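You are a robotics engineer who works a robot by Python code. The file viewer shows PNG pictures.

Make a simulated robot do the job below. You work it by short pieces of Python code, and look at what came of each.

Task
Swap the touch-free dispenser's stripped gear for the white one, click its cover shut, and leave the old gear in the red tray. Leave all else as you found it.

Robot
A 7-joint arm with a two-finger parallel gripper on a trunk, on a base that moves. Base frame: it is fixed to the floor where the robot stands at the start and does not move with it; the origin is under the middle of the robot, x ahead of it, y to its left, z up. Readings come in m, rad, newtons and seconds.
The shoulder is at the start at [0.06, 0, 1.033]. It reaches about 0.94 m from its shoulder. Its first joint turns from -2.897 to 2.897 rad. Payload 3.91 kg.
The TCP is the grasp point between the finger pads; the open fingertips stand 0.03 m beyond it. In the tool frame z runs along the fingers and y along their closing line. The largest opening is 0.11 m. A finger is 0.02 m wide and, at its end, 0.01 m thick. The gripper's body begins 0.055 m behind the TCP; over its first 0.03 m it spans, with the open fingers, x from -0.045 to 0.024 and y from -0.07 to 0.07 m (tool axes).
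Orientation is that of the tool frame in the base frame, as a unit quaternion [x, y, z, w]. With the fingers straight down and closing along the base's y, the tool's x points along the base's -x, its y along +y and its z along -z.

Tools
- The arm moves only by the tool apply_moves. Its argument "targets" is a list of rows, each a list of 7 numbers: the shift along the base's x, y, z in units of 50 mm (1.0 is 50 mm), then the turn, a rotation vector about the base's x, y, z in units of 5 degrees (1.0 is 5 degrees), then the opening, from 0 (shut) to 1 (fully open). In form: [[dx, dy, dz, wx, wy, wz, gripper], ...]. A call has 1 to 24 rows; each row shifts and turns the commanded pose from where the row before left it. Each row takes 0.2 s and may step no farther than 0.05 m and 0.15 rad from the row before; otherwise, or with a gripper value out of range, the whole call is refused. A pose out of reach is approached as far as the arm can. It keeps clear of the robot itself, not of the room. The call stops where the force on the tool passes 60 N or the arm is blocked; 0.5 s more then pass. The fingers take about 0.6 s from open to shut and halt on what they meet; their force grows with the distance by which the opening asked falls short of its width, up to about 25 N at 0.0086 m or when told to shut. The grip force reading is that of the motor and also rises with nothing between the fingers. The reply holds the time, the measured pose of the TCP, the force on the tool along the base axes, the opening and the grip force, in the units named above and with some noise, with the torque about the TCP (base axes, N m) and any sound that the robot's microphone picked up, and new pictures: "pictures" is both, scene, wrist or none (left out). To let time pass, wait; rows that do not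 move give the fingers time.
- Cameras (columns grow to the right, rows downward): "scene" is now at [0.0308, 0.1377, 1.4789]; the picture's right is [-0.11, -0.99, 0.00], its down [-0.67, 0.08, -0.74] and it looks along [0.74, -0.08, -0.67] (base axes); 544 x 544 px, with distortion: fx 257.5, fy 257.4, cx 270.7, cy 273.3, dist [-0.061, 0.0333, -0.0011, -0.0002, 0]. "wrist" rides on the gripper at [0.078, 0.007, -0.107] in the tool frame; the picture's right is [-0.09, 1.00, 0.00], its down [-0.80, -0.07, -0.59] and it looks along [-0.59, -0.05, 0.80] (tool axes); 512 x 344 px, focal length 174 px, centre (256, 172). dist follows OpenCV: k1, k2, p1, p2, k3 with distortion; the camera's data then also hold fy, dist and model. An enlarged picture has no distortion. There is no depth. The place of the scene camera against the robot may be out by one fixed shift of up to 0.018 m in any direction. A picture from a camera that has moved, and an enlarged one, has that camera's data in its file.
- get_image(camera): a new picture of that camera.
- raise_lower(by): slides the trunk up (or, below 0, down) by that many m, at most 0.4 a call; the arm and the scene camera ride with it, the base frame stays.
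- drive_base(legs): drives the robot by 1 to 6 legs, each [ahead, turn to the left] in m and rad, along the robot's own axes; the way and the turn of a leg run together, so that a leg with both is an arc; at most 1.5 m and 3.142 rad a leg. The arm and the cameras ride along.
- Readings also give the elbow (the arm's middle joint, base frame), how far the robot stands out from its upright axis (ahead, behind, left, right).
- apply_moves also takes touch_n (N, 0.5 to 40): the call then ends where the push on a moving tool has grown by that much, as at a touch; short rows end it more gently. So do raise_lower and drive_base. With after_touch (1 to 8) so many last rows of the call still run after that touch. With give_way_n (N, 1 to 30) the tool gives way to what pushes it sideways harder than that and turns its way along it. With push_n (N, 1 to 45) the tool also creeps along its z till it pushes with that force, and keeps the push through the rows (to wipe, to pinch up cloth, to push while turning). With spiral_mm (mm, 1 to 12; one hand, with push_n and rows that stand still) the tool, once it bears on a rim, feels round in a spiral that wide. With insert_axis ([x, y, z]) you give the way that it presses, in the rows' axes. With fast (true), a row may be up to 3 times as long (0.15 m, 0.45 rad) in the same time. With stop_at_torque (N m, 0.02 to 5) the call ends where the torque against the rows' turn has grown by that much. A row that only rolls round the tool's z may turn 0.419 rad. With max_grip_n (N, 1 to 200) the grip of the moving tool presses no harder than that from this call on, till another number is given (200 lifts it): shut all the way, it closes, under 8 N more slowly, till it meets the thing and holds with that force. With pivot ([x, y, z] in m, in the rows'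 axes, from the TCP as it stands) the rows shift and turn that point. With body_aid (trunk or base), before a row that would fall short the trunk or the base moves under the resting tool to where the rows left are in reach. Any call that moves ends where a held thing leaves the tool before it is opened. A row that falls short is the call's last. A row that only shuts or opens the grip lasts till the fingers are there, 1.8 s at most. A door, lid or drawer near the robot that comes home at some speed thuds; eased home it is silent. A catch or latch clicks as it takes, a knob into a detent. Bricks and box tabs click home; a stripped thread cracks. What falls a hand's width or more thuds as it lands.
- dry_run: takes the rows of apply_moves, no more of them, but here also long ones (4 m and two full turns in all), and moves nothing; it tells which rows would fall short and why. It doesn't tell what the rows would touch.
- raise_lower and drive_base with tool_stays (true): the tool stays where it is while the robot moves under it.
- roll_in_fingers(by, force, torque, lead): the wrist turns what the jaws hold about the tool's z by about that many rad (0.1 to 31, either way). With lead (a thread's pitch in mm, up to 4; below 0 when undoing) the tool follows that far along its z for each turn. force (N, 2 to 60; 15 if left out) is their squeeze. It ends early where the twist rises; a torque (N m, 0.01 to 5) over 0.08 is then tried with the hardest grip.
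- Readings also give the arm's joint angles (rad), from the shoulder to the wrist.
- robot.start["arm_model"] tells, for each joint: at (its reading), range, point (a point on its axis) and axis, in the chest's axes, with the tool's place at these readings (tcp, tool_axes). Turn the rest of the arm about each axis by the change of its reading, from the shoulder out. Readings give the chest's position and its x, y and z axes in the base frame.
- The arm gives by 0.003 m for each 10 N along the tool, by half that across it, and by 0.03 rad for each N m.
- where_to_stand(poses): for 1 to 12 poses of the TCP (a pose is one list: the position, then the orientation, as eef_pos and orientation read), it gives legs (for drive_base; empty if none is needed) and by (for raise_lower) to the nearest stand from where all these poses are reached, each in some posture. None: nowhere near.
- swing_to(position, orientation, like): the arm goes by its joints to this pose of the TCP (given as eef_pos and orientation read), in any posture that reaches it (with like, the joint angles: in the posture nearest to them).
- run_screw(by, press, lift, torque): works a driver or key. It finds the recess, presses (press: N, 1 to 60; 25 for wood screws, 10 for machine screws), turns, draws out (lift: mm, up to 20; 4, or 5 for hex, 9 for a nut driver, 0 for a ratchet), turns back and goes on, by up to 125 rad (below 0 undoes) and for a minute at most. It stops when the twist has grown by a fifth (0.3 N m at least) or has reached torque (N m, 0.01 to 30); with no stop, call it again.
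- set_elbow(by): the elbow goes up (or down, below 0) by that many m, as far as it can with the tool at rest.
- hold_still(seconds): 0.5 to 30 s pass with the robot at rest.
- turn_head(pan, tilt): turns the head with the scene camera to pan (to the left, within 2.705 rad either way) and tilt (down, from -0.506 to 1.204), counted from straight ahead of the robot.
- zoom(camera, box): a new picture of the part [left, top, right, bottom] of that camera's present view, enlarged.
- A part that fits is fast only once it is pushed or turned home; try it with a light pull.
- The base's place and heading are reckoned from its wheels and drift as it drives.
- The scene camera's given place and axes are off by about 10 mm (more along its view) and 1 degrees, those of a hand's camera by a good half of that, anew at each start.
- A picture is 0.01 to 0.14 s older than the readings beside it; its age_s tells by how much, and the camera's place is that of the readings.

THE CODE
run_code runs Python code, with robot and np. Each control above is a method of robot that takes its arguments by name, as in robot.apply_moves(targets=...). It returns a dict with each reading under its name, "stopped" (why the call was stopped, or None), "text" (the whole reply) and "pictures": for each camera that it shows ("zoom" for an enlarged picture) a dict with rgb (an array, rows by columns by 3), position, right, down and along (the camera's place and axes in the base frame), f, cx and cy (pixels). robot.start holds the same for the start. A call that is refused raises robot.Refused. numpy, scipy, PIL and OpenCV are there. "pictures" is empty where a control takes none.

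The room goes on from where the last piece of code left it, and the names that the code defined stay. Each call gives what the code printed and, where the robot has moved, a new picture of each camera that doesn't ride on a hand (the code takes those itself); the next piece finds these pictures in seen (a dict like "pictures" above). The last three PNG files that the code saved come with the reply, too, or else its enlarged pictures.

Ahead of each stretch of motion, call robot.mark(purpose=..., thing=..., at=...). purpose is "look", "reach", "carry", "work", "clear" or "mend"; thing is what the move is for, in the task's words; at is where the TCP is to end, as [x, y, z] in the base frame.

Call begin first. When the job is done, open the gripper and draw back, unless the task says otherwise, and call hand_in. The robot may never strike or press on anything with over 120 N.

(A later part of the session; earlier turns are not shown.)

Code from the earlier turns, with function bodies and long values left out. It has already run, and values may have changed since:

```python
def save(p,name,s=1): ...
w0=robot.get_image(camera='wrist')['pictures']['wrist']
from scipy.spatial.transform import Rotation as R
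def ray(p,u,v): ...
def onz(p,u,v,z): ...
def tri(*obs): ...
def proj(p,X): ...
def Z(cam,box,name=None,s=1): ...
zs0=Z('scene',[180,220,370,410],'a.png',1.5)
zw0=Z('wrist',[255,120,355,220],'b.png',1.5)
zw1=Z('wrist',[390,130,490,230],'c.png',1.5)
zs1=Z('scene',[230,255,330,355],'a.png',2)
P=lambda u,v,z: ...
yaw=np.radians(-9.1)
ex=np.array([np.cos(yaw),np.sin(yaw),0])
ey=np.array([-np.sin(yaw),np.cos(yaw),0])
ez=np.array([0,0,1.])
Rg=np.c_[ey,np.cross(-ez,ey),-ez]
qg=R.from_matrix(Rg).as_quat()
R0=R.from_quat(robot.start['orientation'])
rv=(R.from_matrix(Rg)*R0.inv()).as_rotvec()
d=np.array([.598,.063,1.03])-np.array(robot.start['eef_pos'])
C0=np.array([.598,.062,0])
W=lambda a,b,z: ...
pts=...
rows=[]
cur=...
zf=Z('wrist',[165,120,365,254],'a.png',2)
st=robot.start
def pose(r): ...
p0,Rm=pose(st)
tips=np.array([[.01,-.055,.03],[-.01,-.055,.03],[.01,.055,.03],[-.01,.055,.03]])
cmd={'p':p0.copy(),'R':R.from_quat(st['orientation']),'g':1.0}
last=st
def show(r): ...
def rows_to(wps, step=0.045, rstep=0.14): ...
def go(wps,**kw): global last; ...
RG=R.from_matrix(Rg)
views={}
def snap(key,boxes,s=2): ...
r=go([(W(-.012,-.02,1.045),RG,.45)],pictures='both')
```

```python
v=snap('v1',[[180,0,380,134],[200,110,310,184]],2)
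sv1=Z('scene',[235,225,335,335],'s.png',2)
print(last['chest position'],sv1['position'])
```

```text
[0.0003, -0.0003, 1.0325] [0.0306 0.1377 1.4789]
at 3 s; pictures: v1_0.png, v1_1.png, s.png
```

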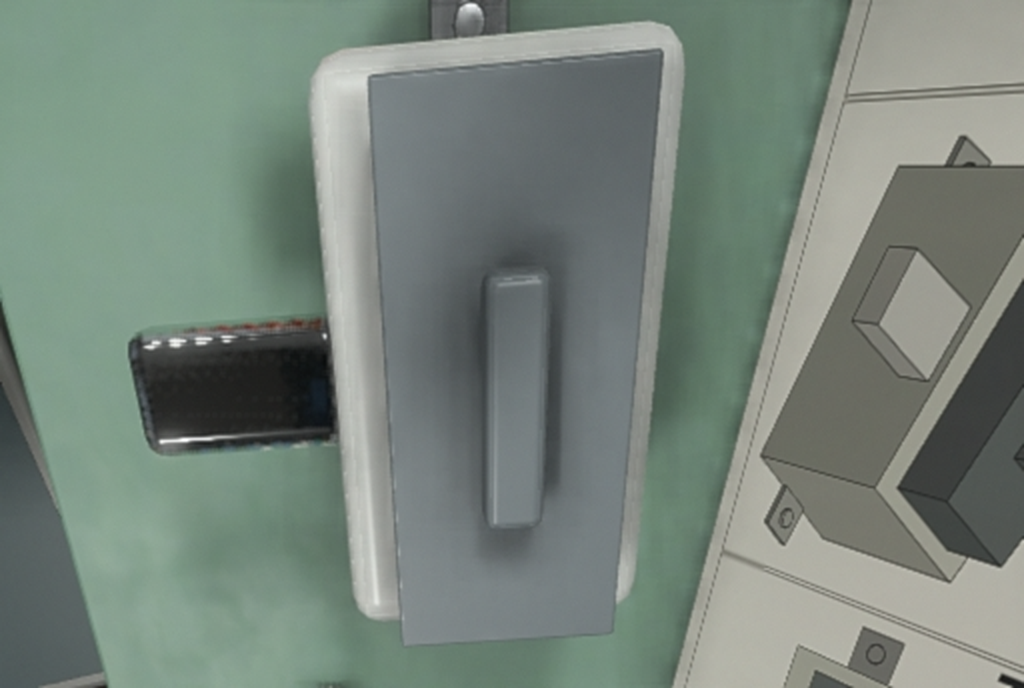

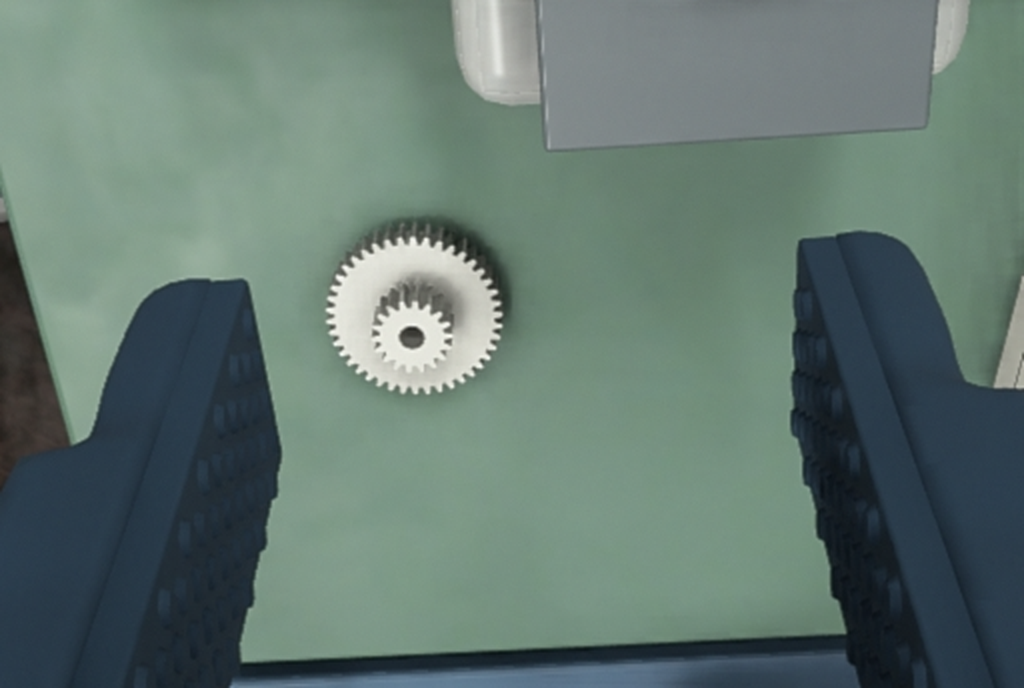

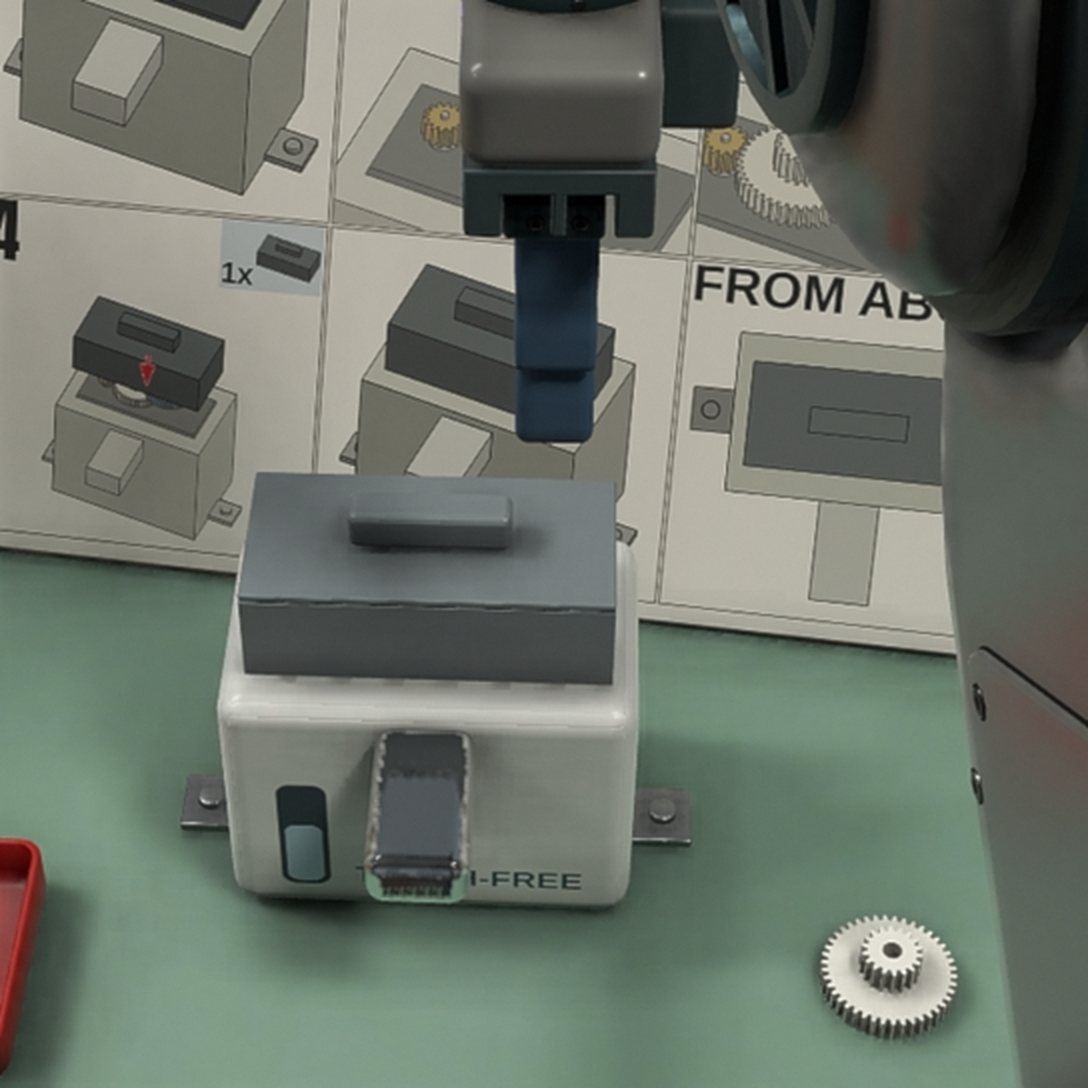

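```python
from scipy.optimize import least_squares
# nominal wrist camera in the tool frame
_p,_R=pose(st)
OBS=[]  # (view, kind, u, v, name)
def ob(view,s,d,kind):
    for n,(u,v) in d.items(): OBS.append((view,kind,u/s,v/s,n))
def corr(view,kind,x):
    q={k:view[k] for k in view if k!='rgb'}
    if kind=='w':
        p,Rm=view['tcp'];dR=R.from_rotvec(Rm@x[3:6]).as_matrix();q['position']=view['position']+Rm@x[0:3]
    else:
        dR=R.from_rotvec(x[9:12]).as_matrix();q['position']=view['position']+x[6:9]
    for k in('right','down','along'): q[k]=dR@view[k]
    return q
TOBS=[] # (view, kind, u,v, tool point)
def tob(view,s,kind,tcp,l):
    for (u,v),X in l: TOBS.append((view,kind,u/s,v/s,tcp[0]+tcp[1]@np.array(X)))
a,b,c=views['start']
ob(a,1.5,{'gear':(415,294),'tFR':(215,84),'scR':(503,378)},'w')
ob(b,1.5,{'tFL':(616,126),'trFL':(526,225),'trBR':(232,327)},'w')
ob(zs0,1.5,{'tFR':(773,567),'tFL':(27,535),'trFL':(77,466),'trBR':(235,383)},'s')
ob(zs1,2,{'gear':(980,717),'scR':(727,562),'scL':(231,547),'cBL':(281,194),'cBR':(677,204),'cFR':(674,342),'cFL':(262,332)},'s')
a,b=views['v1']
ob(a,2,{'scL':(469,19),'cFL':(368,76),'cBL':(663,49),'cBR':(613,633),'cFR':(403,646)},'w')
ob(b,2,{'gear':(411.5,337)},'w')
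tob(c if False else views['start'][2],2,'w',pose(st),[((136,117),(.01,-.055,.03)),((168,208),(-.01,-.055,.03)),((805,69),(.01,.055,.03)),((791,169),(-.01,.055,.03))])
h=.049/2
tob(b,2,'w',b['tcp'],[((246,281),(.01,-h,.03)),((281,452),(-.01,-h,.03)),((799,240),(.01,h,.03)),((791,425),(-.01,h,.03))])
tob(sv1,2,'s',b['tcp'],[((555,442),(0,-h-.008,.03))])
def BA(extra=None,verbose=True,tw=1.0):
    names=sorted({o[4] for o in OBS})
    X0=np.array([tri(*[(o[0],o[2],o[3]) for o in OBS if o[4]==n])[0] for n in names])
    def res(x):
        Pn=dict(zip(names,x[12:].reshape(-1,3)));out=[]
        for v,k,u,vv,n in OBS:
            q=corr(v,k,x);d=np.linalg.norm(Pn[n]-q['position'])
            e=(proj(q,Pn[n])[0]-[u,vv])/q['f']*d
            out+=list(e/(0.0003+0.001*d))
        for v,k,u,vv,X in TOBS:
            q=corr(v,k,x);d=np.linalg.norm(X-q['position'])
            e=(proj(q,X)[0]-[u,vv])/q['f']*d
            out+=list(tw*e/(0.001 if k=='w' else .002))
        out+=list(x[0:3]/.004)+list(x[3:6]/.008)+list(x[6:9]/.01)+list(x[9:12]/.015)
        if extra: out+=list(extra(Pn))
        return np.array(out)
    so=least_squares(res,np.r_[np.zeros(12),X0.ravel()],x_scale=.001)
    Pn=dict(zip(names,so.x[12:].reshape(-1,3)))
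    if verbose:
        print('cam',so.x[:12],'cost',so.cost)
        for i,o in enumerate(OBS):
            if np.abs(so.fun[2*i:2*i+2]).max()>1.5: print('big',o[1],o[4],so.fun[2*i:2*i+2])
        print('tool res',so.fun[2*len(OBS):2*len(OBS)+2*len(TOBS)])
        for n in names: print(n,Pn[n],loc(Pn[n]))
    return so.x[:12],Pn
def loc(X): d=np.array(X)-C0; return np.array([d@ex,d@ey,X[2]])
ex1=lambda Pn:[(Pn['cBL'][2]-Pn[k][2])/.0003 for k in('cBR','cFR','cFL')]+[(Pn['scL'][2]-Pn['scR'][2])/.0003,(Pn['tFL'][2]-Pn['tFR'][2])/.001]
xc,Pn=BA(ex1)
cc=np.mean([Pn[k] for k in('cBL','cBR','cFR','cFL')],0);print(cc,loc(cc))
for a_,b_ in(('cFL','cFR'),('cBL','cBR'),('scL','scR')): d=Pn[a_]-Pn[b_];print(np.linalg.norm(d),np.degrees(np.arctan2(d[1],d[0]))-90)
```

```text
cam [-0.0031 -0.0007  0.0024  0.0056 -0.0101 -0.0047  0.0165  0.0031 -0.004
  0.0185  0.01   -0.0036] cost 15.331053332733031
tool res [ 0.6367  0.5599  0.9488  2.0896  0.3768  0.3099 -0.1251  1.5282 -0.0536
 -1.4704  0.2825 -0.1975 -1.1594 -1.5453 -0.6938 -1.0393 -0.7362 -0.2184]
cBL [0.6552 0.1265 0.9155] [0.0463 0.0727 0.9155]
cBR [0.6352 0.0114 0.9155] [ 0.0447 -0.044   0.9155]
cFL [0.5992 0.1363 0.9155] [-0.0105  0.0736  0.9155]
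cFR [0.5791 0.0216 0.9155] [-0.0123 -0.0429  0.9155]
gear [ 0.5253 -0.0647  0.7989] [-0.0518 -0.1366  0.7989]
scL [0.6307 0.1523 0.7864] [0.018  0.0943 0.7864]
scR [ 0.6021 -0.0042  0.7864] [ 0.0145 -0.0647  0.7864]
tFL [0.503  0.3652 0.7776] [-0.1418  0.2844  0.7776]
tFR [ 0.4102 -0.1622  0.7775] [-0.15   -0.251   0.7775]
trBR [0.6019 0.2096 0.804 ] [-0.0194  0.1463  0.804 ]
trFL [0.5438 0.3282 0.8   ] [-0.0956  0.2543  0.8   ]
[0.6172 0.074  0.9155] [0.0171 0.0148 0.9155]
0.11649498419874914 -9.966939553759275
0.11673720571367475 -9.881332736024689
0.15902960568218671 -10.355108594205618
at 3 s; pictures: none, as the robot has not moved
```

```python
def setframe(c,y):
    global C0,yaw,ex,ey,Rg,RG
    C0=np.array([c[0],c[1],0.]);yaw=np.radians(y)
    ex=np.array([np.cos(yaw),np.sin(yaw),0]);ey=np.array([-np.sin(yaw),np.cos(yaw),0])
    Rg=np.c_[ey,np.cross(-ez,ey),-ez];RG=R.from_matrix(Rg)
setframe((.615,.073),-9.9)
r=go([(W(0,0,.995),RG,.3)])
v=snap('v2',[[160,30,380,178],[200,110,310,184]],2)
sv2=Z('scene',[235,235,335,335],'s.png',2)
```

```text
t 4.0 stopped None
 pos [0.6159 0.0739 0.9941] local [0.0007 0.001  0.9941] rot err deg [0.028  0.323  0.4064]
 F [ 0.1  0.1 -0.4] T [-0.03, -0.04, 0.02] w 0.0328 gf 0.1
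 | joint angles: [-0.241, 0.571, -0.164, 1.504, 0.099, 1.079, 1.794]
 | joints allow a turn about the tool's z of: [1.745, -5.585]
at 4 s; pictures: scene, v2_0.png, v2_1.png, s.png
```

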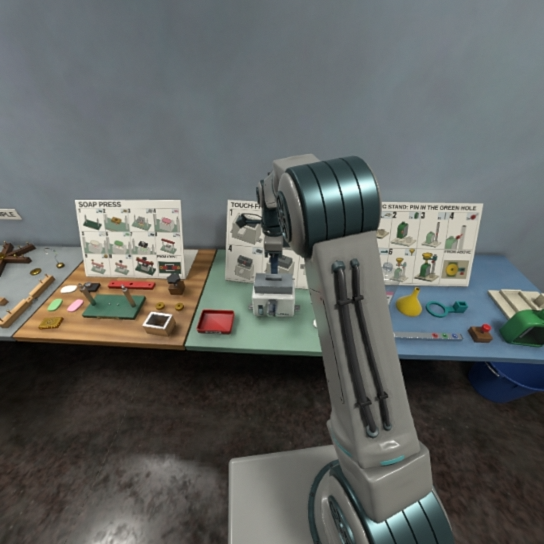

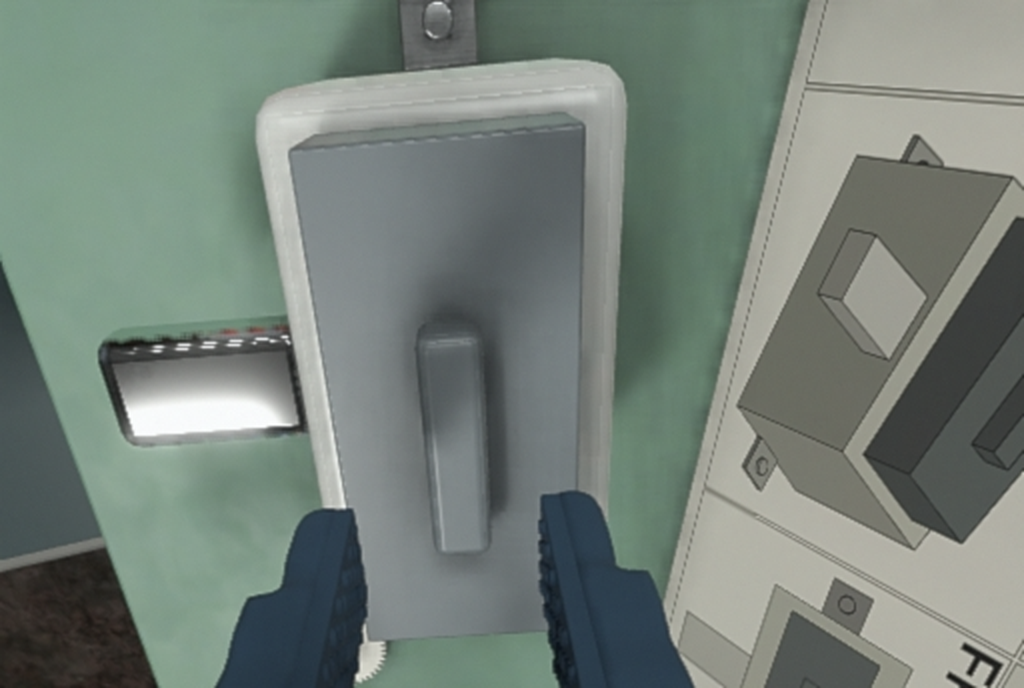

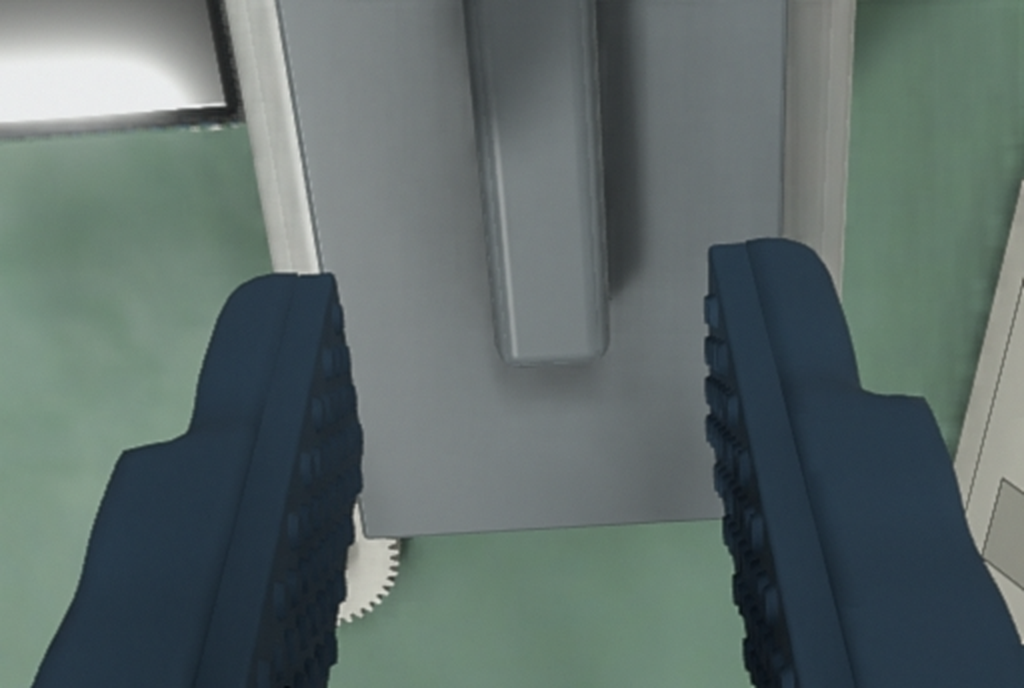

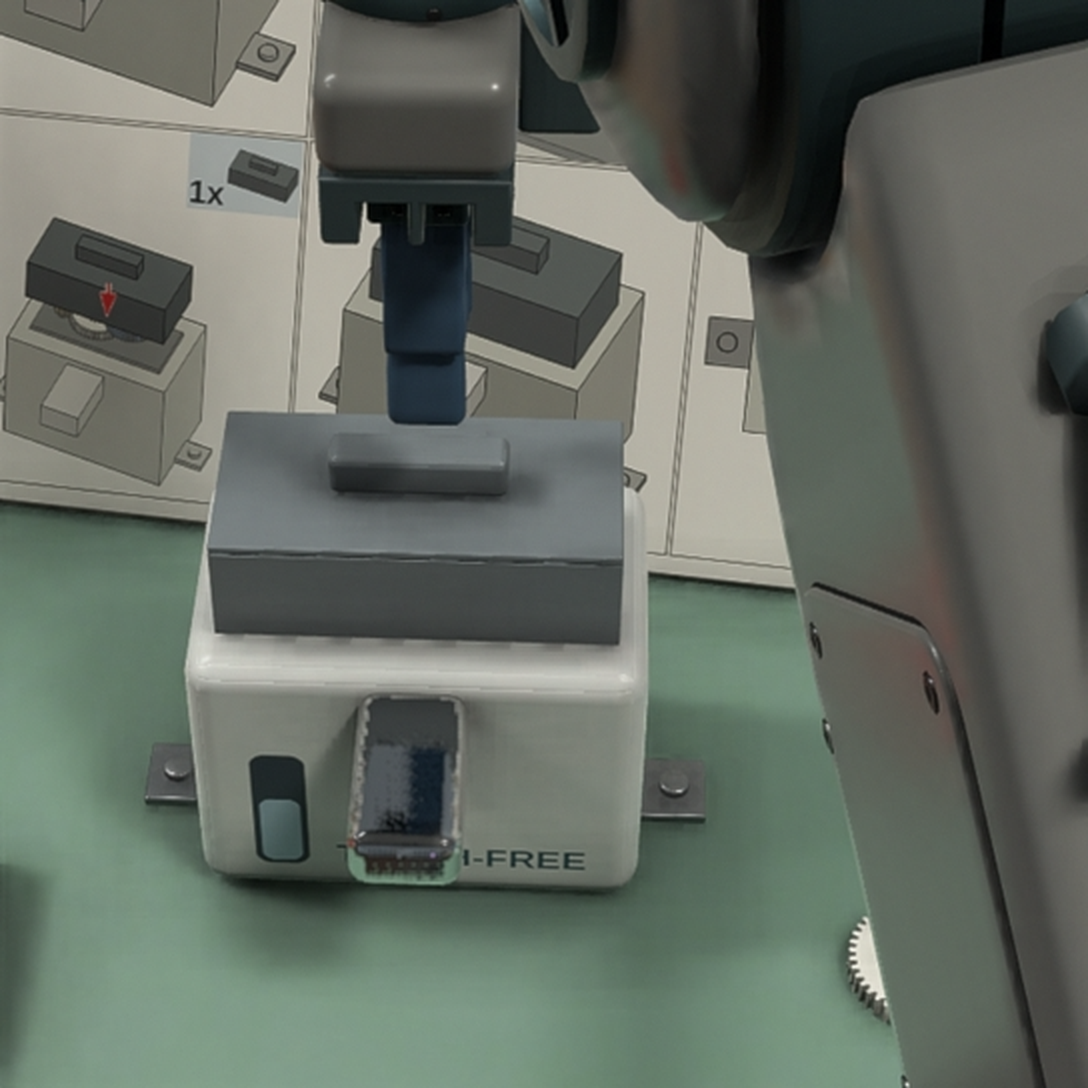

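```python
a,b=views['v2']
ob(a,2,{'scL':(437,19),'cFL':(289,151),'cBL':(585,125),'cFLb':(314,135),'cBLb':(565,113)},'w')
ob(b,2,{'cFR':(366,538)},'w')
ob(zs1,2,{'cFLb':(269,413)},'s')
OBS[:]=[o for o in OBS if o[4]!='cBLb']
# board features seen from both wrist places
ob(a,2,{'bd1':(847,604),'bd2':(856,156),'bd3':(738,406),'bd4':(864,455)},'w')
ob(views['v1'][0],2,{'bd1':(876,654),'bd2':(899,166),'bd3':(762,457),'bd4':(898,487)},'w')
ob(sv1,2,{'bd1':(711,409),'bd2':(21,114),'bd3':(243,193)},'s')
OBS[:]=[o for o in OBS if o[4] not in('bd2','bd3','bd4') or o[1]=='w']
tob(sv2,2,'s',b['tcp'],[((426,423),(0,-.0164-.008,.03))])
xc,Pn=BA(ex1,tw=.7)
cc=np.mean([Pn[k] for k in('cBL','cBR','cFR','cFL')],0);print(cc,loc(cc))
for a_,b_ in(('cFL','cFR'),('cBL','cBR'),('scL','scR')): d=Pn[a_]-Pn[b_];print(np.linalg.norm(d),np.degrees(np.arctan2(d[1],d[0]))-90)
for i in range(4):
    q=robot.get_image(camera='wrist');print(q['pictures']['wrist']['position'],q['pictures']['wrist']['along'],q.get('eef_pos'))
print(last['eef_pos'],last['orientation'])
```

```text
cam [-0.0027 -0.0004  0.0008  0.0088 -0.0064 -0.0073  0.0134  0.0009 -0.0021
  0.0205  0.011   0.0009] cost 15.717120748548464
tool res [ 0.9766  0.3226  1.0875  1.3009 -0.1095  0.5283 -0.4563  1.2742  0.2363
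 -1.0019  0.3991 -0.2039 -0.9315 -0.891  -0.6277 -0.6397 -0.3645 -0.5866
 -0.7571 -0.6283]
bd1 [ 0.7327 -0.0438  0.8528] [ 0.1361 -0.0949  0.8528]
bd2 [0.7462 0.0906 0.809 ] [0.1262 0.0399 0.809 ]
bd3 [0.7139 0.0118 0.7882] [ 0.1079 -0.0433  0.7882]
bd4 [0.7407 0.007  0.84  ] [ 0.1352 -0.0434  0.84  ]
cBL [0.6557 0.1281 0.9133] [0.0307 0.0613 0.9133]
cBR [0.6356 0.0116 0.9133] [ 0.0309 -0.057   0.9133]
cFL [0.599  0.138  0.9133] [-0.027   0.0613  0.9133]
cFLb [0.5991 0.1383 0.879 ] [-0.0269  0.0616  0.879 ]
cFR [0.5788 0.0217 0.9134] [-0.0268 -0.0568  0.9134]
gear [ 0.5246 -0.0644  0.7973] [-0.0655 -0.1509  0.7973]
scL [0.6302 0.1545 0.7841] [0.001  0.0829 0.7841]
scR [ 0.6018 -0.0032  0.7841] [ 0.0001 -0.0774  0.7841]
tFL [0.5013 0.3679 0.7745] [-0.1627  0.271   0.7745]
tFR [ 0.41   -0.1627  0.7746] [-0.1614 -0.2674  0.7746]
trBR [0.6013 0.2117 0.8011] [-0.0374  0.1342  0.8011]
trFL [0.5426 0.3309 0.7968] [-0.1157  0.2417  0.7968]
[0.6173 0.0749 0.9133] [0.0019 0.0022 0.9133]
0.11806839023110142 -9.835640336676391
0.11827208565433282 -9.795572110492486
0.16032975072776076 -10.221591455885843
[0.6362 0.1476 1.1001] [-0.1546 -0.5751 -0.8033] None
[0.6362 0.1476 1.1001] [-0.1546 -0.5751 -0.8033] None
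[0.6362 0.1476 1.1001] [-0.1546 -0.5751 -0.8033] None
[0.6362 0.1476 1.1001] [-0.1546 -0.5751 -0.8033] None
[0.6159, 0.0739, 0.9941] [0.763, 0.646, -0.002, -0.002]
at 4 s; pictures: none, as the robot has not moved
```

```python
setframe((.6172,.0749),-9.85)
r=go([(W(0,0,.962),RG,.25),(W(0,0,.946),RG,.25,.008)],touch_n=3)
v=snap('v3',[[150,50,380,204],[200,110,310,184]],2)
sv3=Z('scene',[240,245,320,325],'s.png',2)
```

```text
t 6.4 stopped None
 pos [0.6175 0.0752 0.9471] local [0.0002 0.0003 0.9471] rot err deg [-0.1336  0.3368 -0.1281]
 F [0.5 0.4 0.7] T [0.01, 0.02, -0.02] w 0.028 gf 0.2
 | joint angles: [-0.243, 0.632, -0.161, 1.545, 0.115, 0.977, 1.794]
 | joints allow a turn about the tool's z of: [1.745, -5.585]
at 6 s; pictures: scene, v3_0.png, v3_1.png, s.png
```

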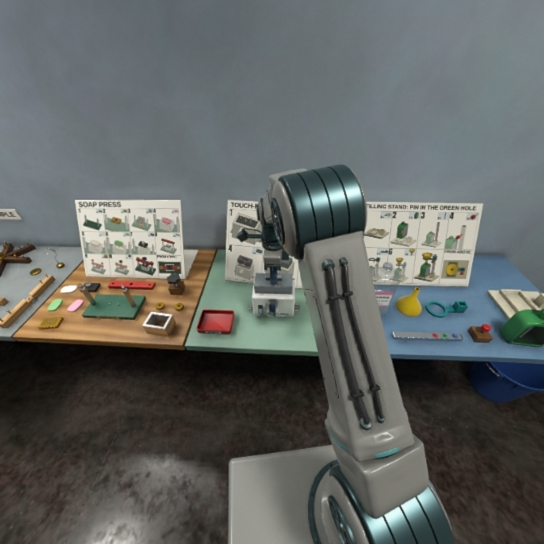

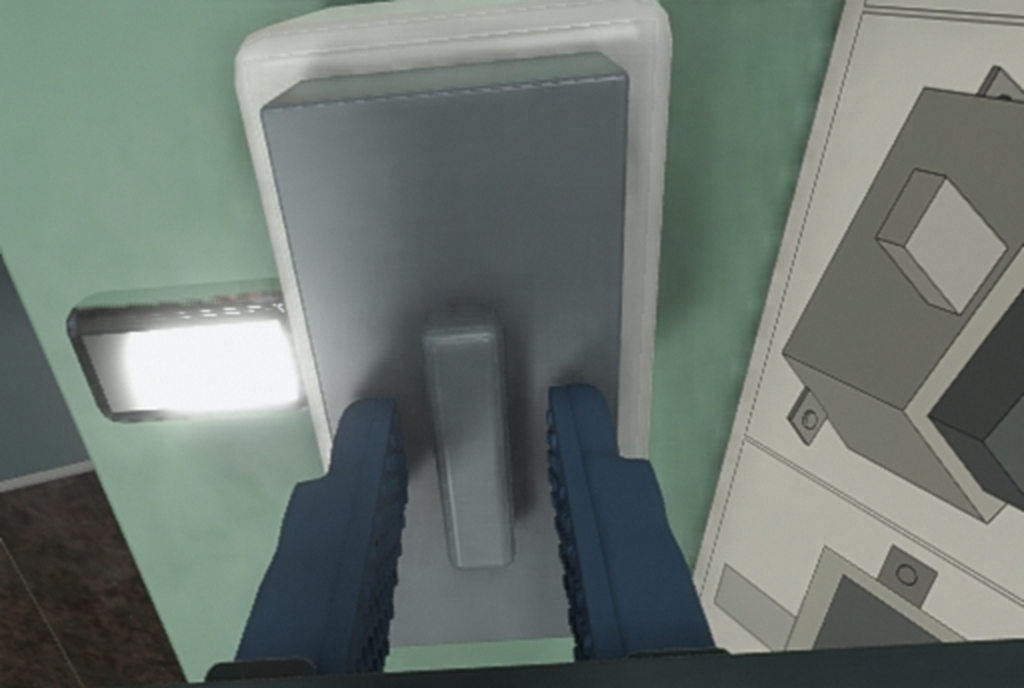

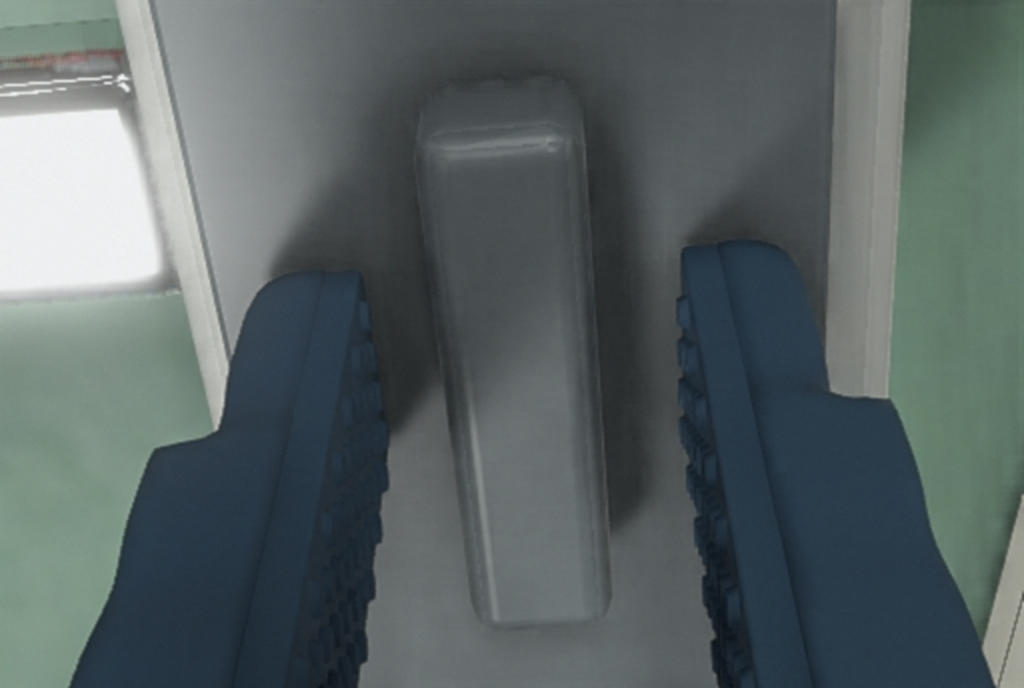

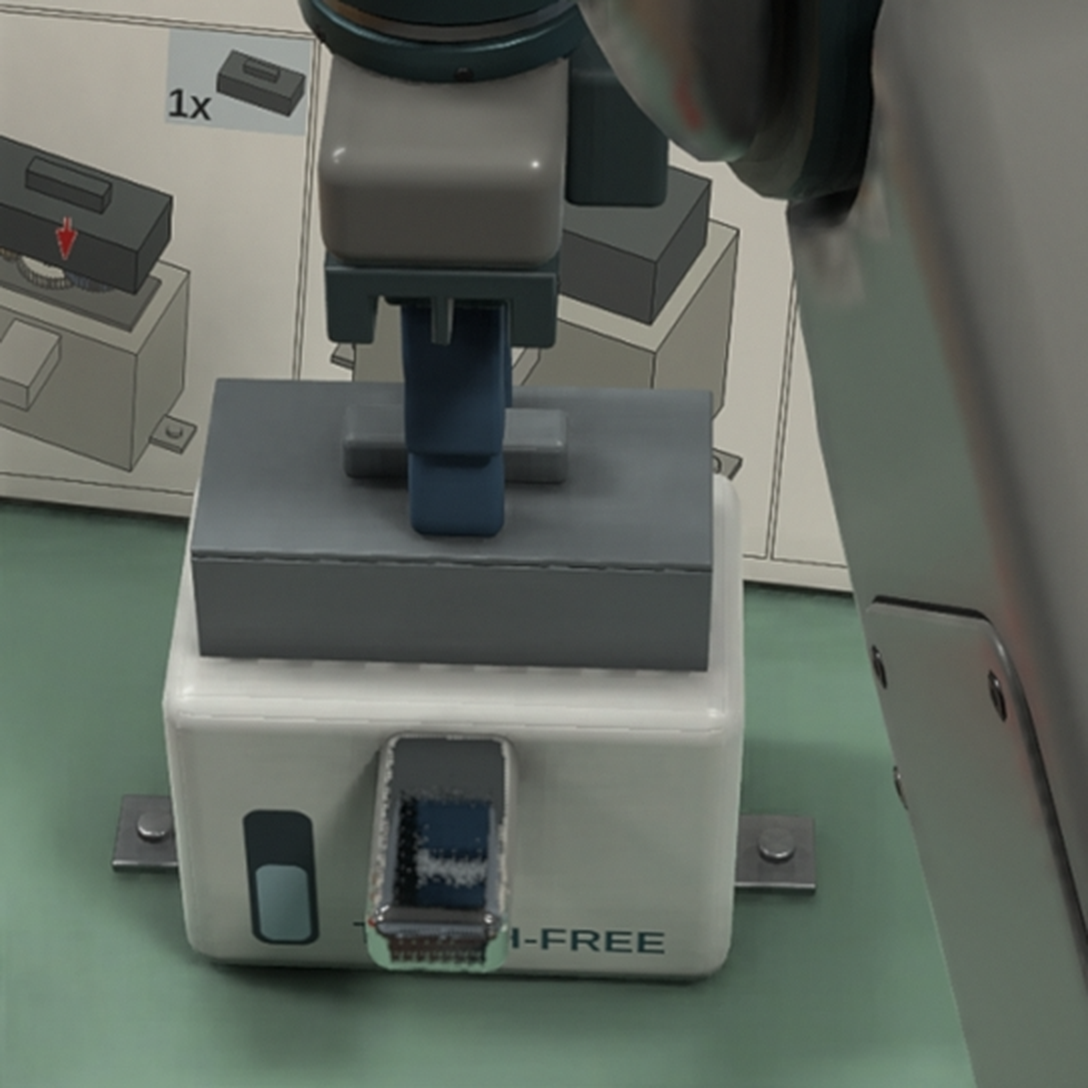

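```python
a,b=views['v3']
ob(a,2,{'cFL':(261,109),'cBL':(627,75),'cFLb':(301,80),'cBLb':(598,52),'bd1':(907,574),'bd2':(922,88),'bd3':(783,353),'bd4':(929,416)},'w')
ob(views['v2'][0],2,{'cBLb':(565,113)},'w')
tob(sv3,2,'s',b['tcp'],[((457,535),(0,-.014-.008,.03))])
xc,Pn=BA(ex1,tw=.7)
cc=np.mean([Pn[k] for k in('cBL','cBR','cFR','cFL')],0);print(cc,loc(cc))
for a_,b_ in(('cFL','cFR'),('cBL','cBR'),('scL','scR')): d=Pn[a_]-Pn[b_];print(np.linalg.norm(d),np.degrees(np.arctan2(d[1],d[0]))-90)
```

```text
cam [-0.003  -0.0001  0.0003  0.0102 -0.0037 -0.0072  0.0126  0.0005 -0.0009
  0.0211  0.012   0.0017] cost 20.50215204344686
tool res [ 1.0101  0.238   1.1028  1.2163 -0.218   0.4932 -0.5469  1.245   0.2198
 -1.0702  0.3755 -0.2711 -1.011  -0.9374 -0.6984 -0.6831 -0.3172 -0.689
 -0.6687 -0.7635 -0.3061 -0.9581]
bd1 [ 0.7329 -0.0437  0.8522] [ 0.1342 -0.097   0.8522]
bd2 [0.7465 0.0911 0.8077] [0.1246 0.038  0.8077]
bd3 [0.7138 0.0123 0.7879] [ 0.1059 -0.0451  0.7879]
bd4 [0.7407 0.0076 0.8402] [ 0.1332 -0.0452  0.8402]
cBL [0.6559 0.1285 0.9128] [0.0289 0.0594 0.9128]
cBLb [0.6572 0.1273 0.8604] [0.0304 0.0585 0.8604]
cBR [0.6357 0.0117 0.9128] [ 0.029  -0.0591  0.9128]
cFL [0.5989 0.1385 0.9128] [-0.0289  0.0595  0.9128]
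cFLb [0.5989 0.139  0.8784] [-0.029   0.06    0.8784]
cFR [0.5787 0.0217 0.9129] [-0.0288 -0.0591  0.9129]
gear [ 0.5243 -0.0644  0.7963] [-0.0677 -0.1531  0.7963]
scL [0.6302 0.1553 0.7831] [-0.0009  0.0814  0.7831]
scR [ 0.6016 -0.0033  0.783 ] [-0.002  -0.0797  0.783 ]
tFL [0.5015 0.3691 0.7724] [-0.1644  0.2701  0.7724]
tFR [ 0.4101 -0.163   0.7727] [-0.1633 -0.2698  0.7727]
trBR [0.6018 0.2125 0.799 ] [-0.0387  0.1329  0.799 ]
trFL [0.543  0.3323 0.7946] [-0.1171  0.2409  0.7946]
[0.6173 0.0751 0.9128] [0.0001 0.0002 0.9128]
0.1185714573182316 -9.796192391730813
0.11857305020775698 -9.803923589916096
0.16111183622679168 -10.237838548851613
at 6 s; pictures: none, as the robot has not moved
```

```python
r=go([(W(0,0,.9438),RG,.17),(W(0,0,.9438),RG,0)])
grip_cover0=r
v=snap('v4',[[150,50,380,204]],2)
print(r['text'])
```

```text
t 7.2 stopped None
 pos [0.6171 0.0753 0.9468] local [-0.0002  0.0004  0.9468] rot err deg [-0.0599  0.2493 -0.2159]
 F [-1.7 -0.1  4.5] T [0.0, 0.06, 0.04] w 0.0131 gf 24.8
 | joint angles: [-0.243, 0.634, -0.161, 1.545, 0.115, 0.976, 1.794]
 | joints allow a turn about the tool's z of: [1.745, -5.585]
t: 7.2
eef_pos: [0.6171, 0.0753, 0.9468]
orientation: [0.766, 0.642, -0.002, -0.001]
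contact_force: [-1.7, -0.1, 4.5]
torque: [0.0, 0.06, 0.04]
grip_width: 0.0131
grasp_force: 24.8
joint angles: [-0.243, 0.634, -0.161, 1.545, 0.115, 0.976, 1.794]
elbow: [0.3074, 0.0578, 1.318]
joints allow a turn about the tool's z of: [1.745, -5.585]
trunk travel left (down, up): [-0.478, 0.132]
robot x, y, heading: [0.0015, 0.0008, 0.005]
stands out: [0.677, 0.25, 0.258, 0.258]
chest position: [0.0, -0.0002, 1.0326]
chest axes: [[1.0, 0.0, 0.0004], [0.0, 1.0, 0.0], [-0.0004, 0.0, 1.0]]
head pan, tilt: [-0.113, 0.737]
at 7 s; pictures: scene, v4_0.png
```

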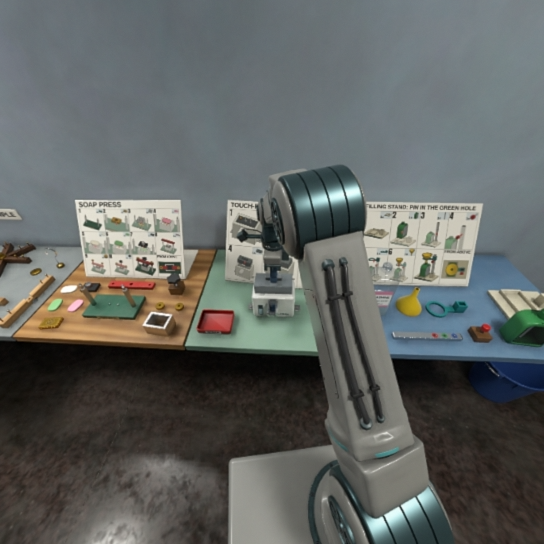

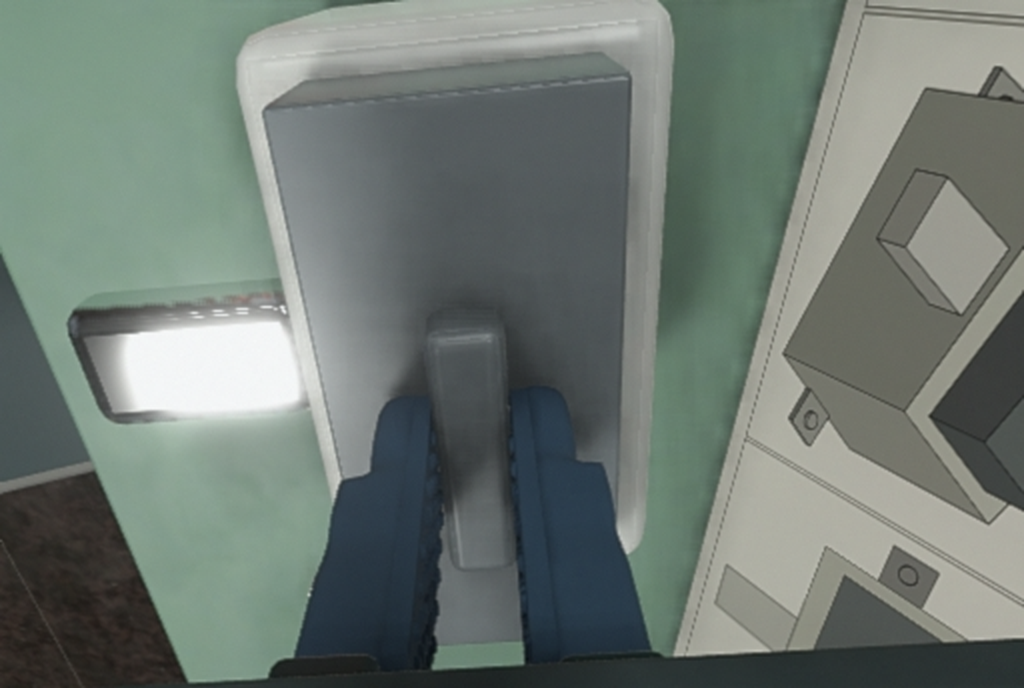

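```python
robot.mark(purpose='work',thing="dispenser's cover",at=list(W(0,0,.962)))
r=go([(W(0,0,.962),RG,0,.004)],touch_n=30)
v=snap('v5',[[150,50,380,204]],2)
sv=Z('scene',[240,245,320,325],'s.png',2)
```

```text
t 8.7 stopped None
 pos [0.6179 0.0747 0.9615] local [ 0.0007 -0.0001  0.9615] rot err deg [-0.1337  0.337  -0.2159]
 F [ 1.   0.4 -0.4] T [-0.02, 0.01, 0.0] w 0.0131 gf 25.2
 | joint angles: [-0.244, 0.614, -0.164, 1.532, 0.112, 1.009, 1.796]
 | joints allow a turn about the tool's z of: [1.745, -5.585]
 | heard: pop
at 9 s; pictures: scene, v5_0.png, s.png
```

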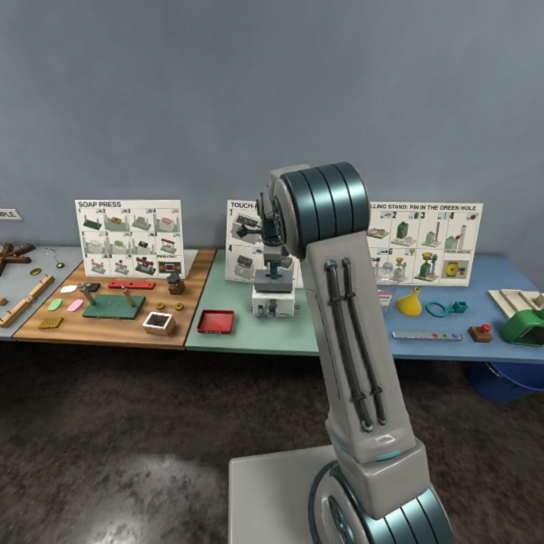

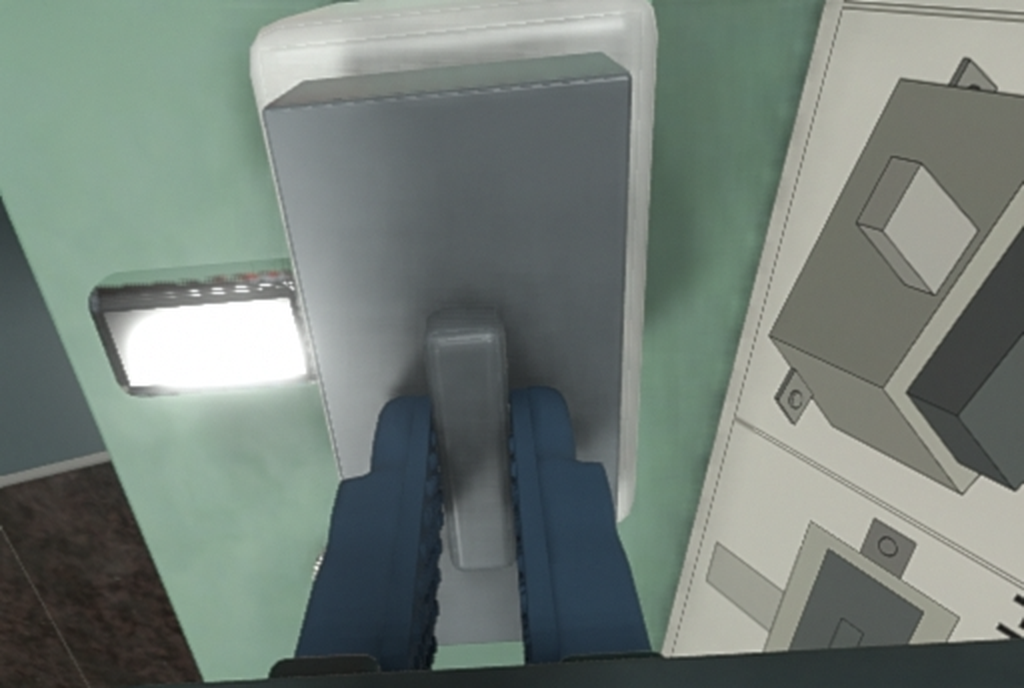

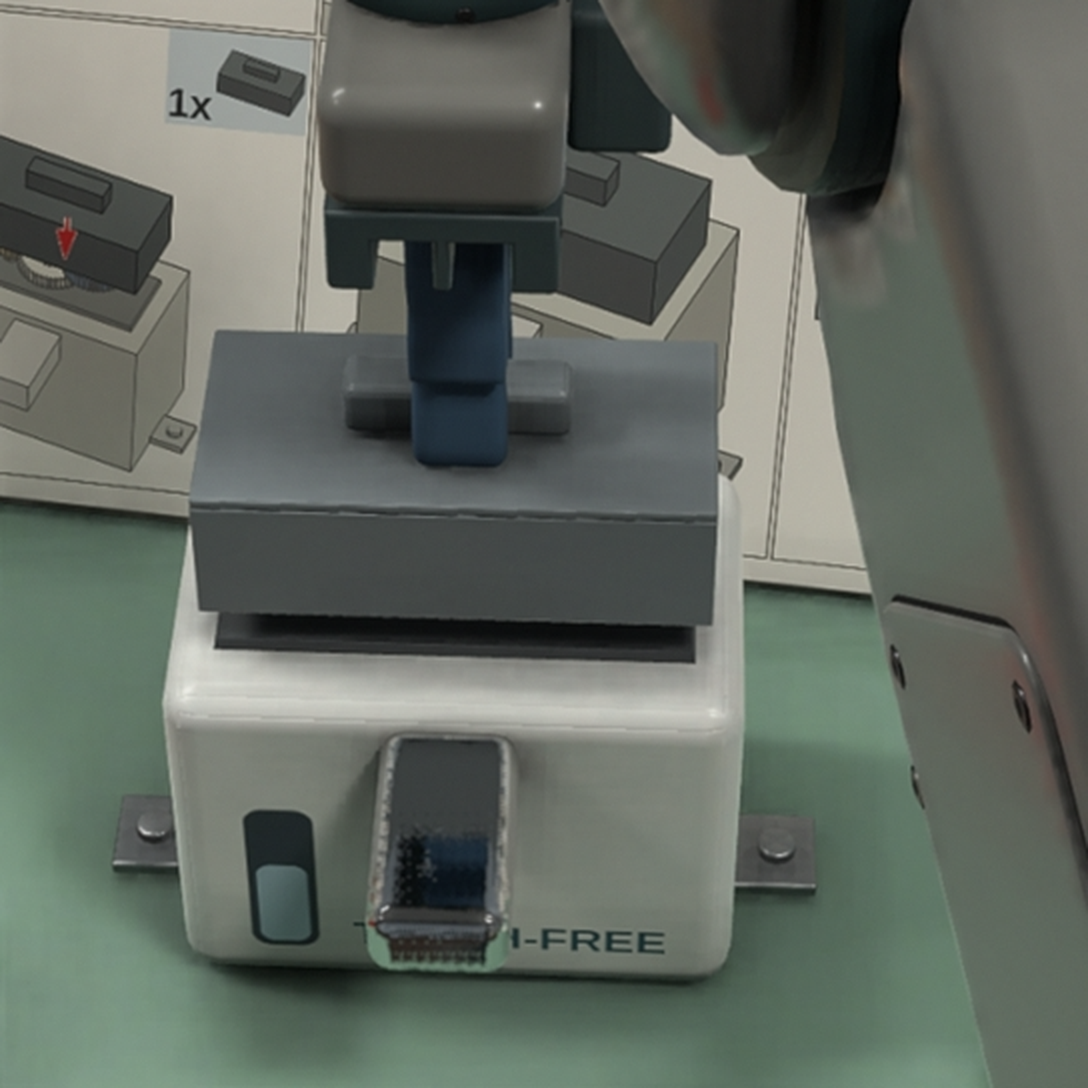

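```python
robot.mark(purpose='carry',thing="dispenser's cover",at=list(W(.015,.18,.844)))
r=go([(W(0,0,.99),RG,0,.03),(W(.002,.025,1.0),RG,0),(W(.012,.15,.995),RG,0),(W(.015,.18,.96),RG,0),(W(.015,.18,.862),RG,0)])
r=go([(W(.015,.18,.834),RG,0,.004)],touch_n=3)
v=snap('v6',[[150,50,380,204]],2)
sv6=Z('scene',[250,262,300,312],'s.png',2)
```

```text
t 11.1 stopped None
 pos [0.6644 0.2492 0.8616] local [0.0167 0.1798 0.8616] rot err deg [-0.0599  0.2493 -0.2159]
 F [ 0.8 -0.5 -0.9] T [0.0, 0.0, 0.01] w 0.0131 gf 25.3
 | joint angles: [-0.466, 0.977, -0.141, 1.143, 0.138, 1.033, 2.061]
 | joints allow a turn about the tool's z of: [1.222, -5.585]
t 12.7 stopped stopped in row 6: the force on the tool changed by as much as was asked; the commanded pose now lies on the row's line, as far along as the tool got
 pos [0.6634 0.2497 0.8463] local [0.0156 0.1801 0.8463] rot err deg [-0.1337  0.337  -0.2159]
 F [ 0.3 -0.2  0.9] T [0.08, -0.05, 0.04] w 0.0131 gf 25.1
 | joint angles: [-0.466, 0.998, -0.141, 1.148, 0.141, 1.007, 2.058]
 | joints allow a turn about the tool's z of: [1.222, -5.585]
 | stopped in row 6: the force on the tool changed by as much as was asked; the commanded pose now lies on the row's line, as far along as the tool got
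at 13 s; pictures: scene, v6_0.png, s.png
```

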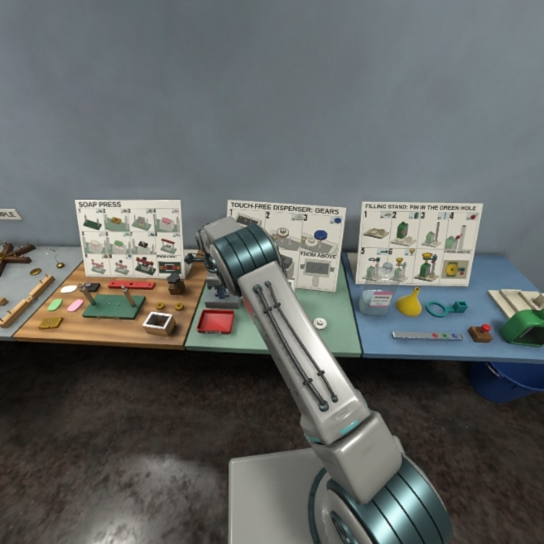

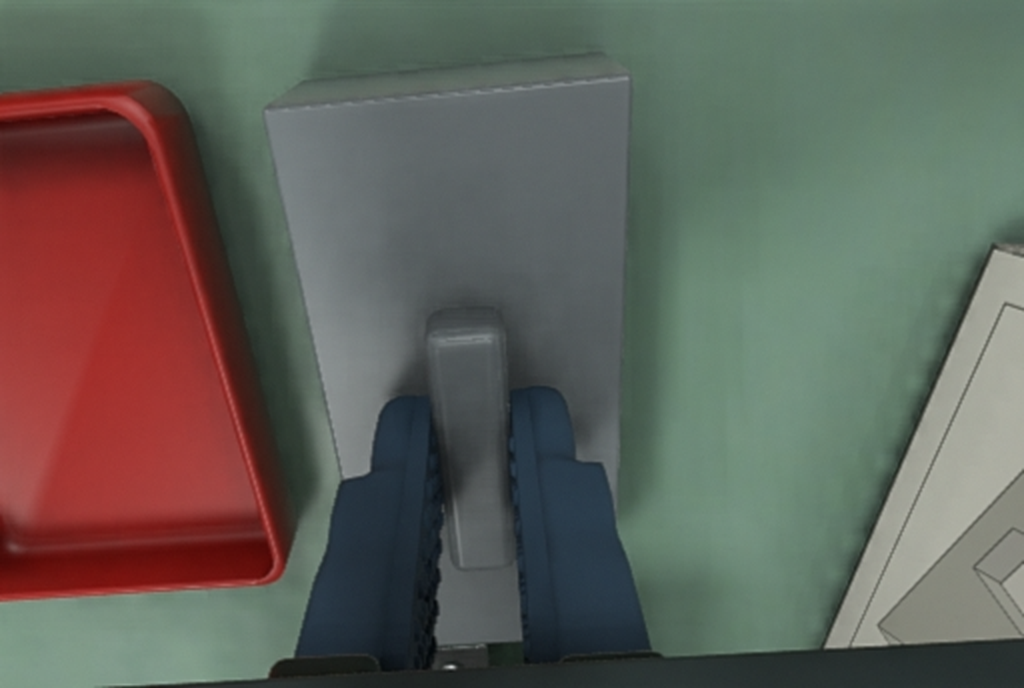

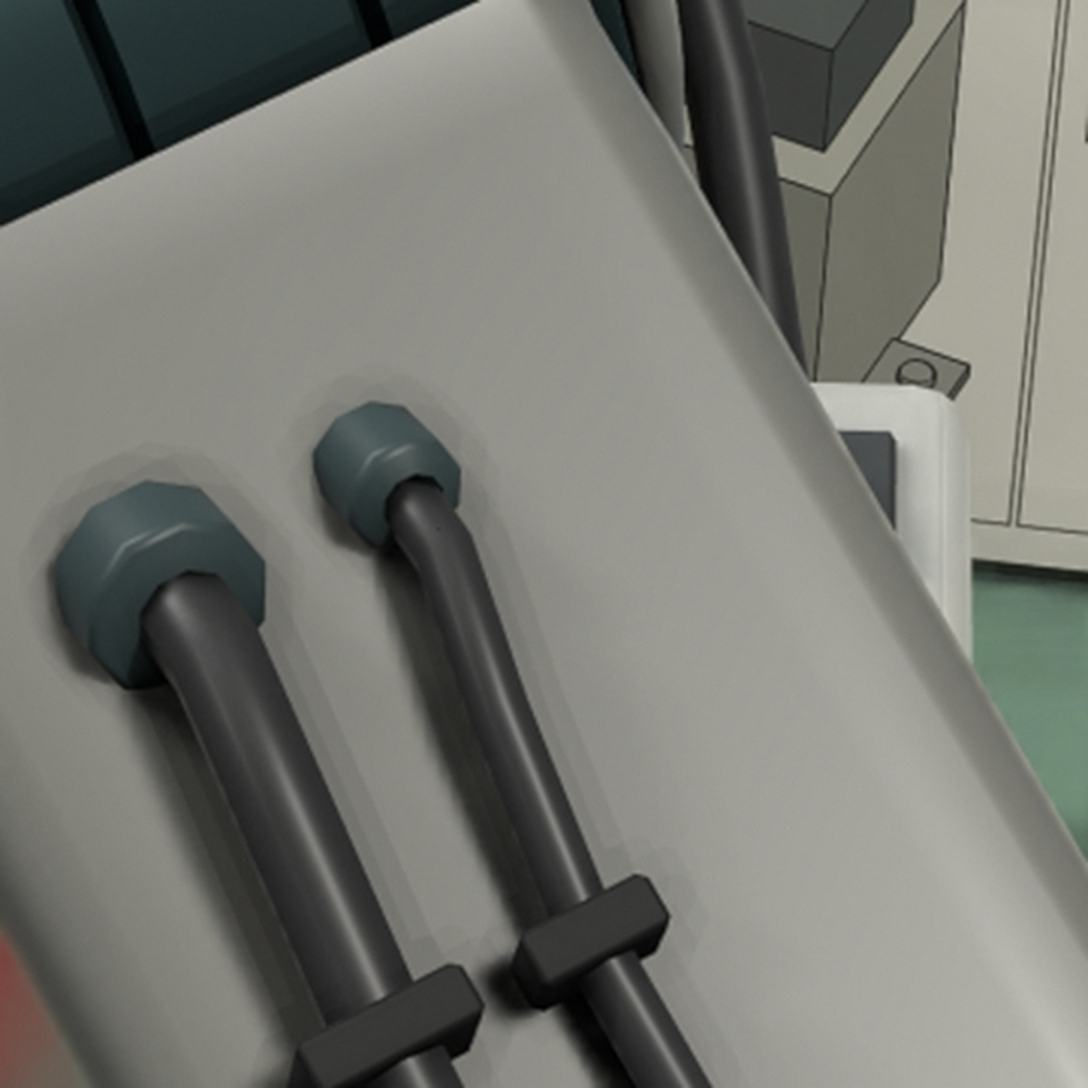

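```python
cover_down=last; cover_down_p=np.array(last['eef_pos'])
robot.mark(purpose='clear',thing="dispenser's cover",at=list(W(.015,.18,.9)))
r=go([(cmd['p'],RG,.3)])
v=snap('v7',[[150,50,380,204]],2)
robot.mark(purpose='reach',thing='blue gear',at=list(W(0,-.022,.93)))
r=go([(W(.015,.18,.89),RG,.3),(W(.012,.15,.965),RG,.4),(W(.005,.07,.995),RG,.5),(W(0,-.015,.995),RG,.6)])
v=snap('v8',[[190,40,340,141],[225,70,310,127]],2)
sv8=Z('scene',[250,262,300,312],'s.png',2)
```

```text
t 13.3 stopped None
 pos [0.6634 0.2498 0.8463] local [0.0156 0.1802 0.8463] rot err deg [-0.1337  0.337  -0.2159]
 F [ 0.  -0.8  0.3] T [0.01, 0.0, -0.01] w 0.033 gf 0.1
 | mean force: [-0.11, -0.42, 0.63]
 | joint angles: [-0.466, 0.998, -0.141, 1.148, 0.141, 1.007, 2.059]
 | joints allow a turn about the tool's z of: [1.222, -5.585]
t 15.3 stopped None
 pos [0.6156 0.0595 0.9957] local [ 0.0011 -0.0154  0.9957] rot err deg [ 0.2212 -0.2629  0.2824]
 F [0.2 0.1 0.1] T [0.04, 0.0, 0.02] w 0.066 gf 0.1
 | joint angles: [-0.246, 0.562, -0.204, 1.518, 0.127, 1.07, 1.751]
 | joints allow a turn about the tool's z of: [1.92, -5.585]
at 15 s; pictures: scene, v8_0.png, v8_1.png, s.png
```

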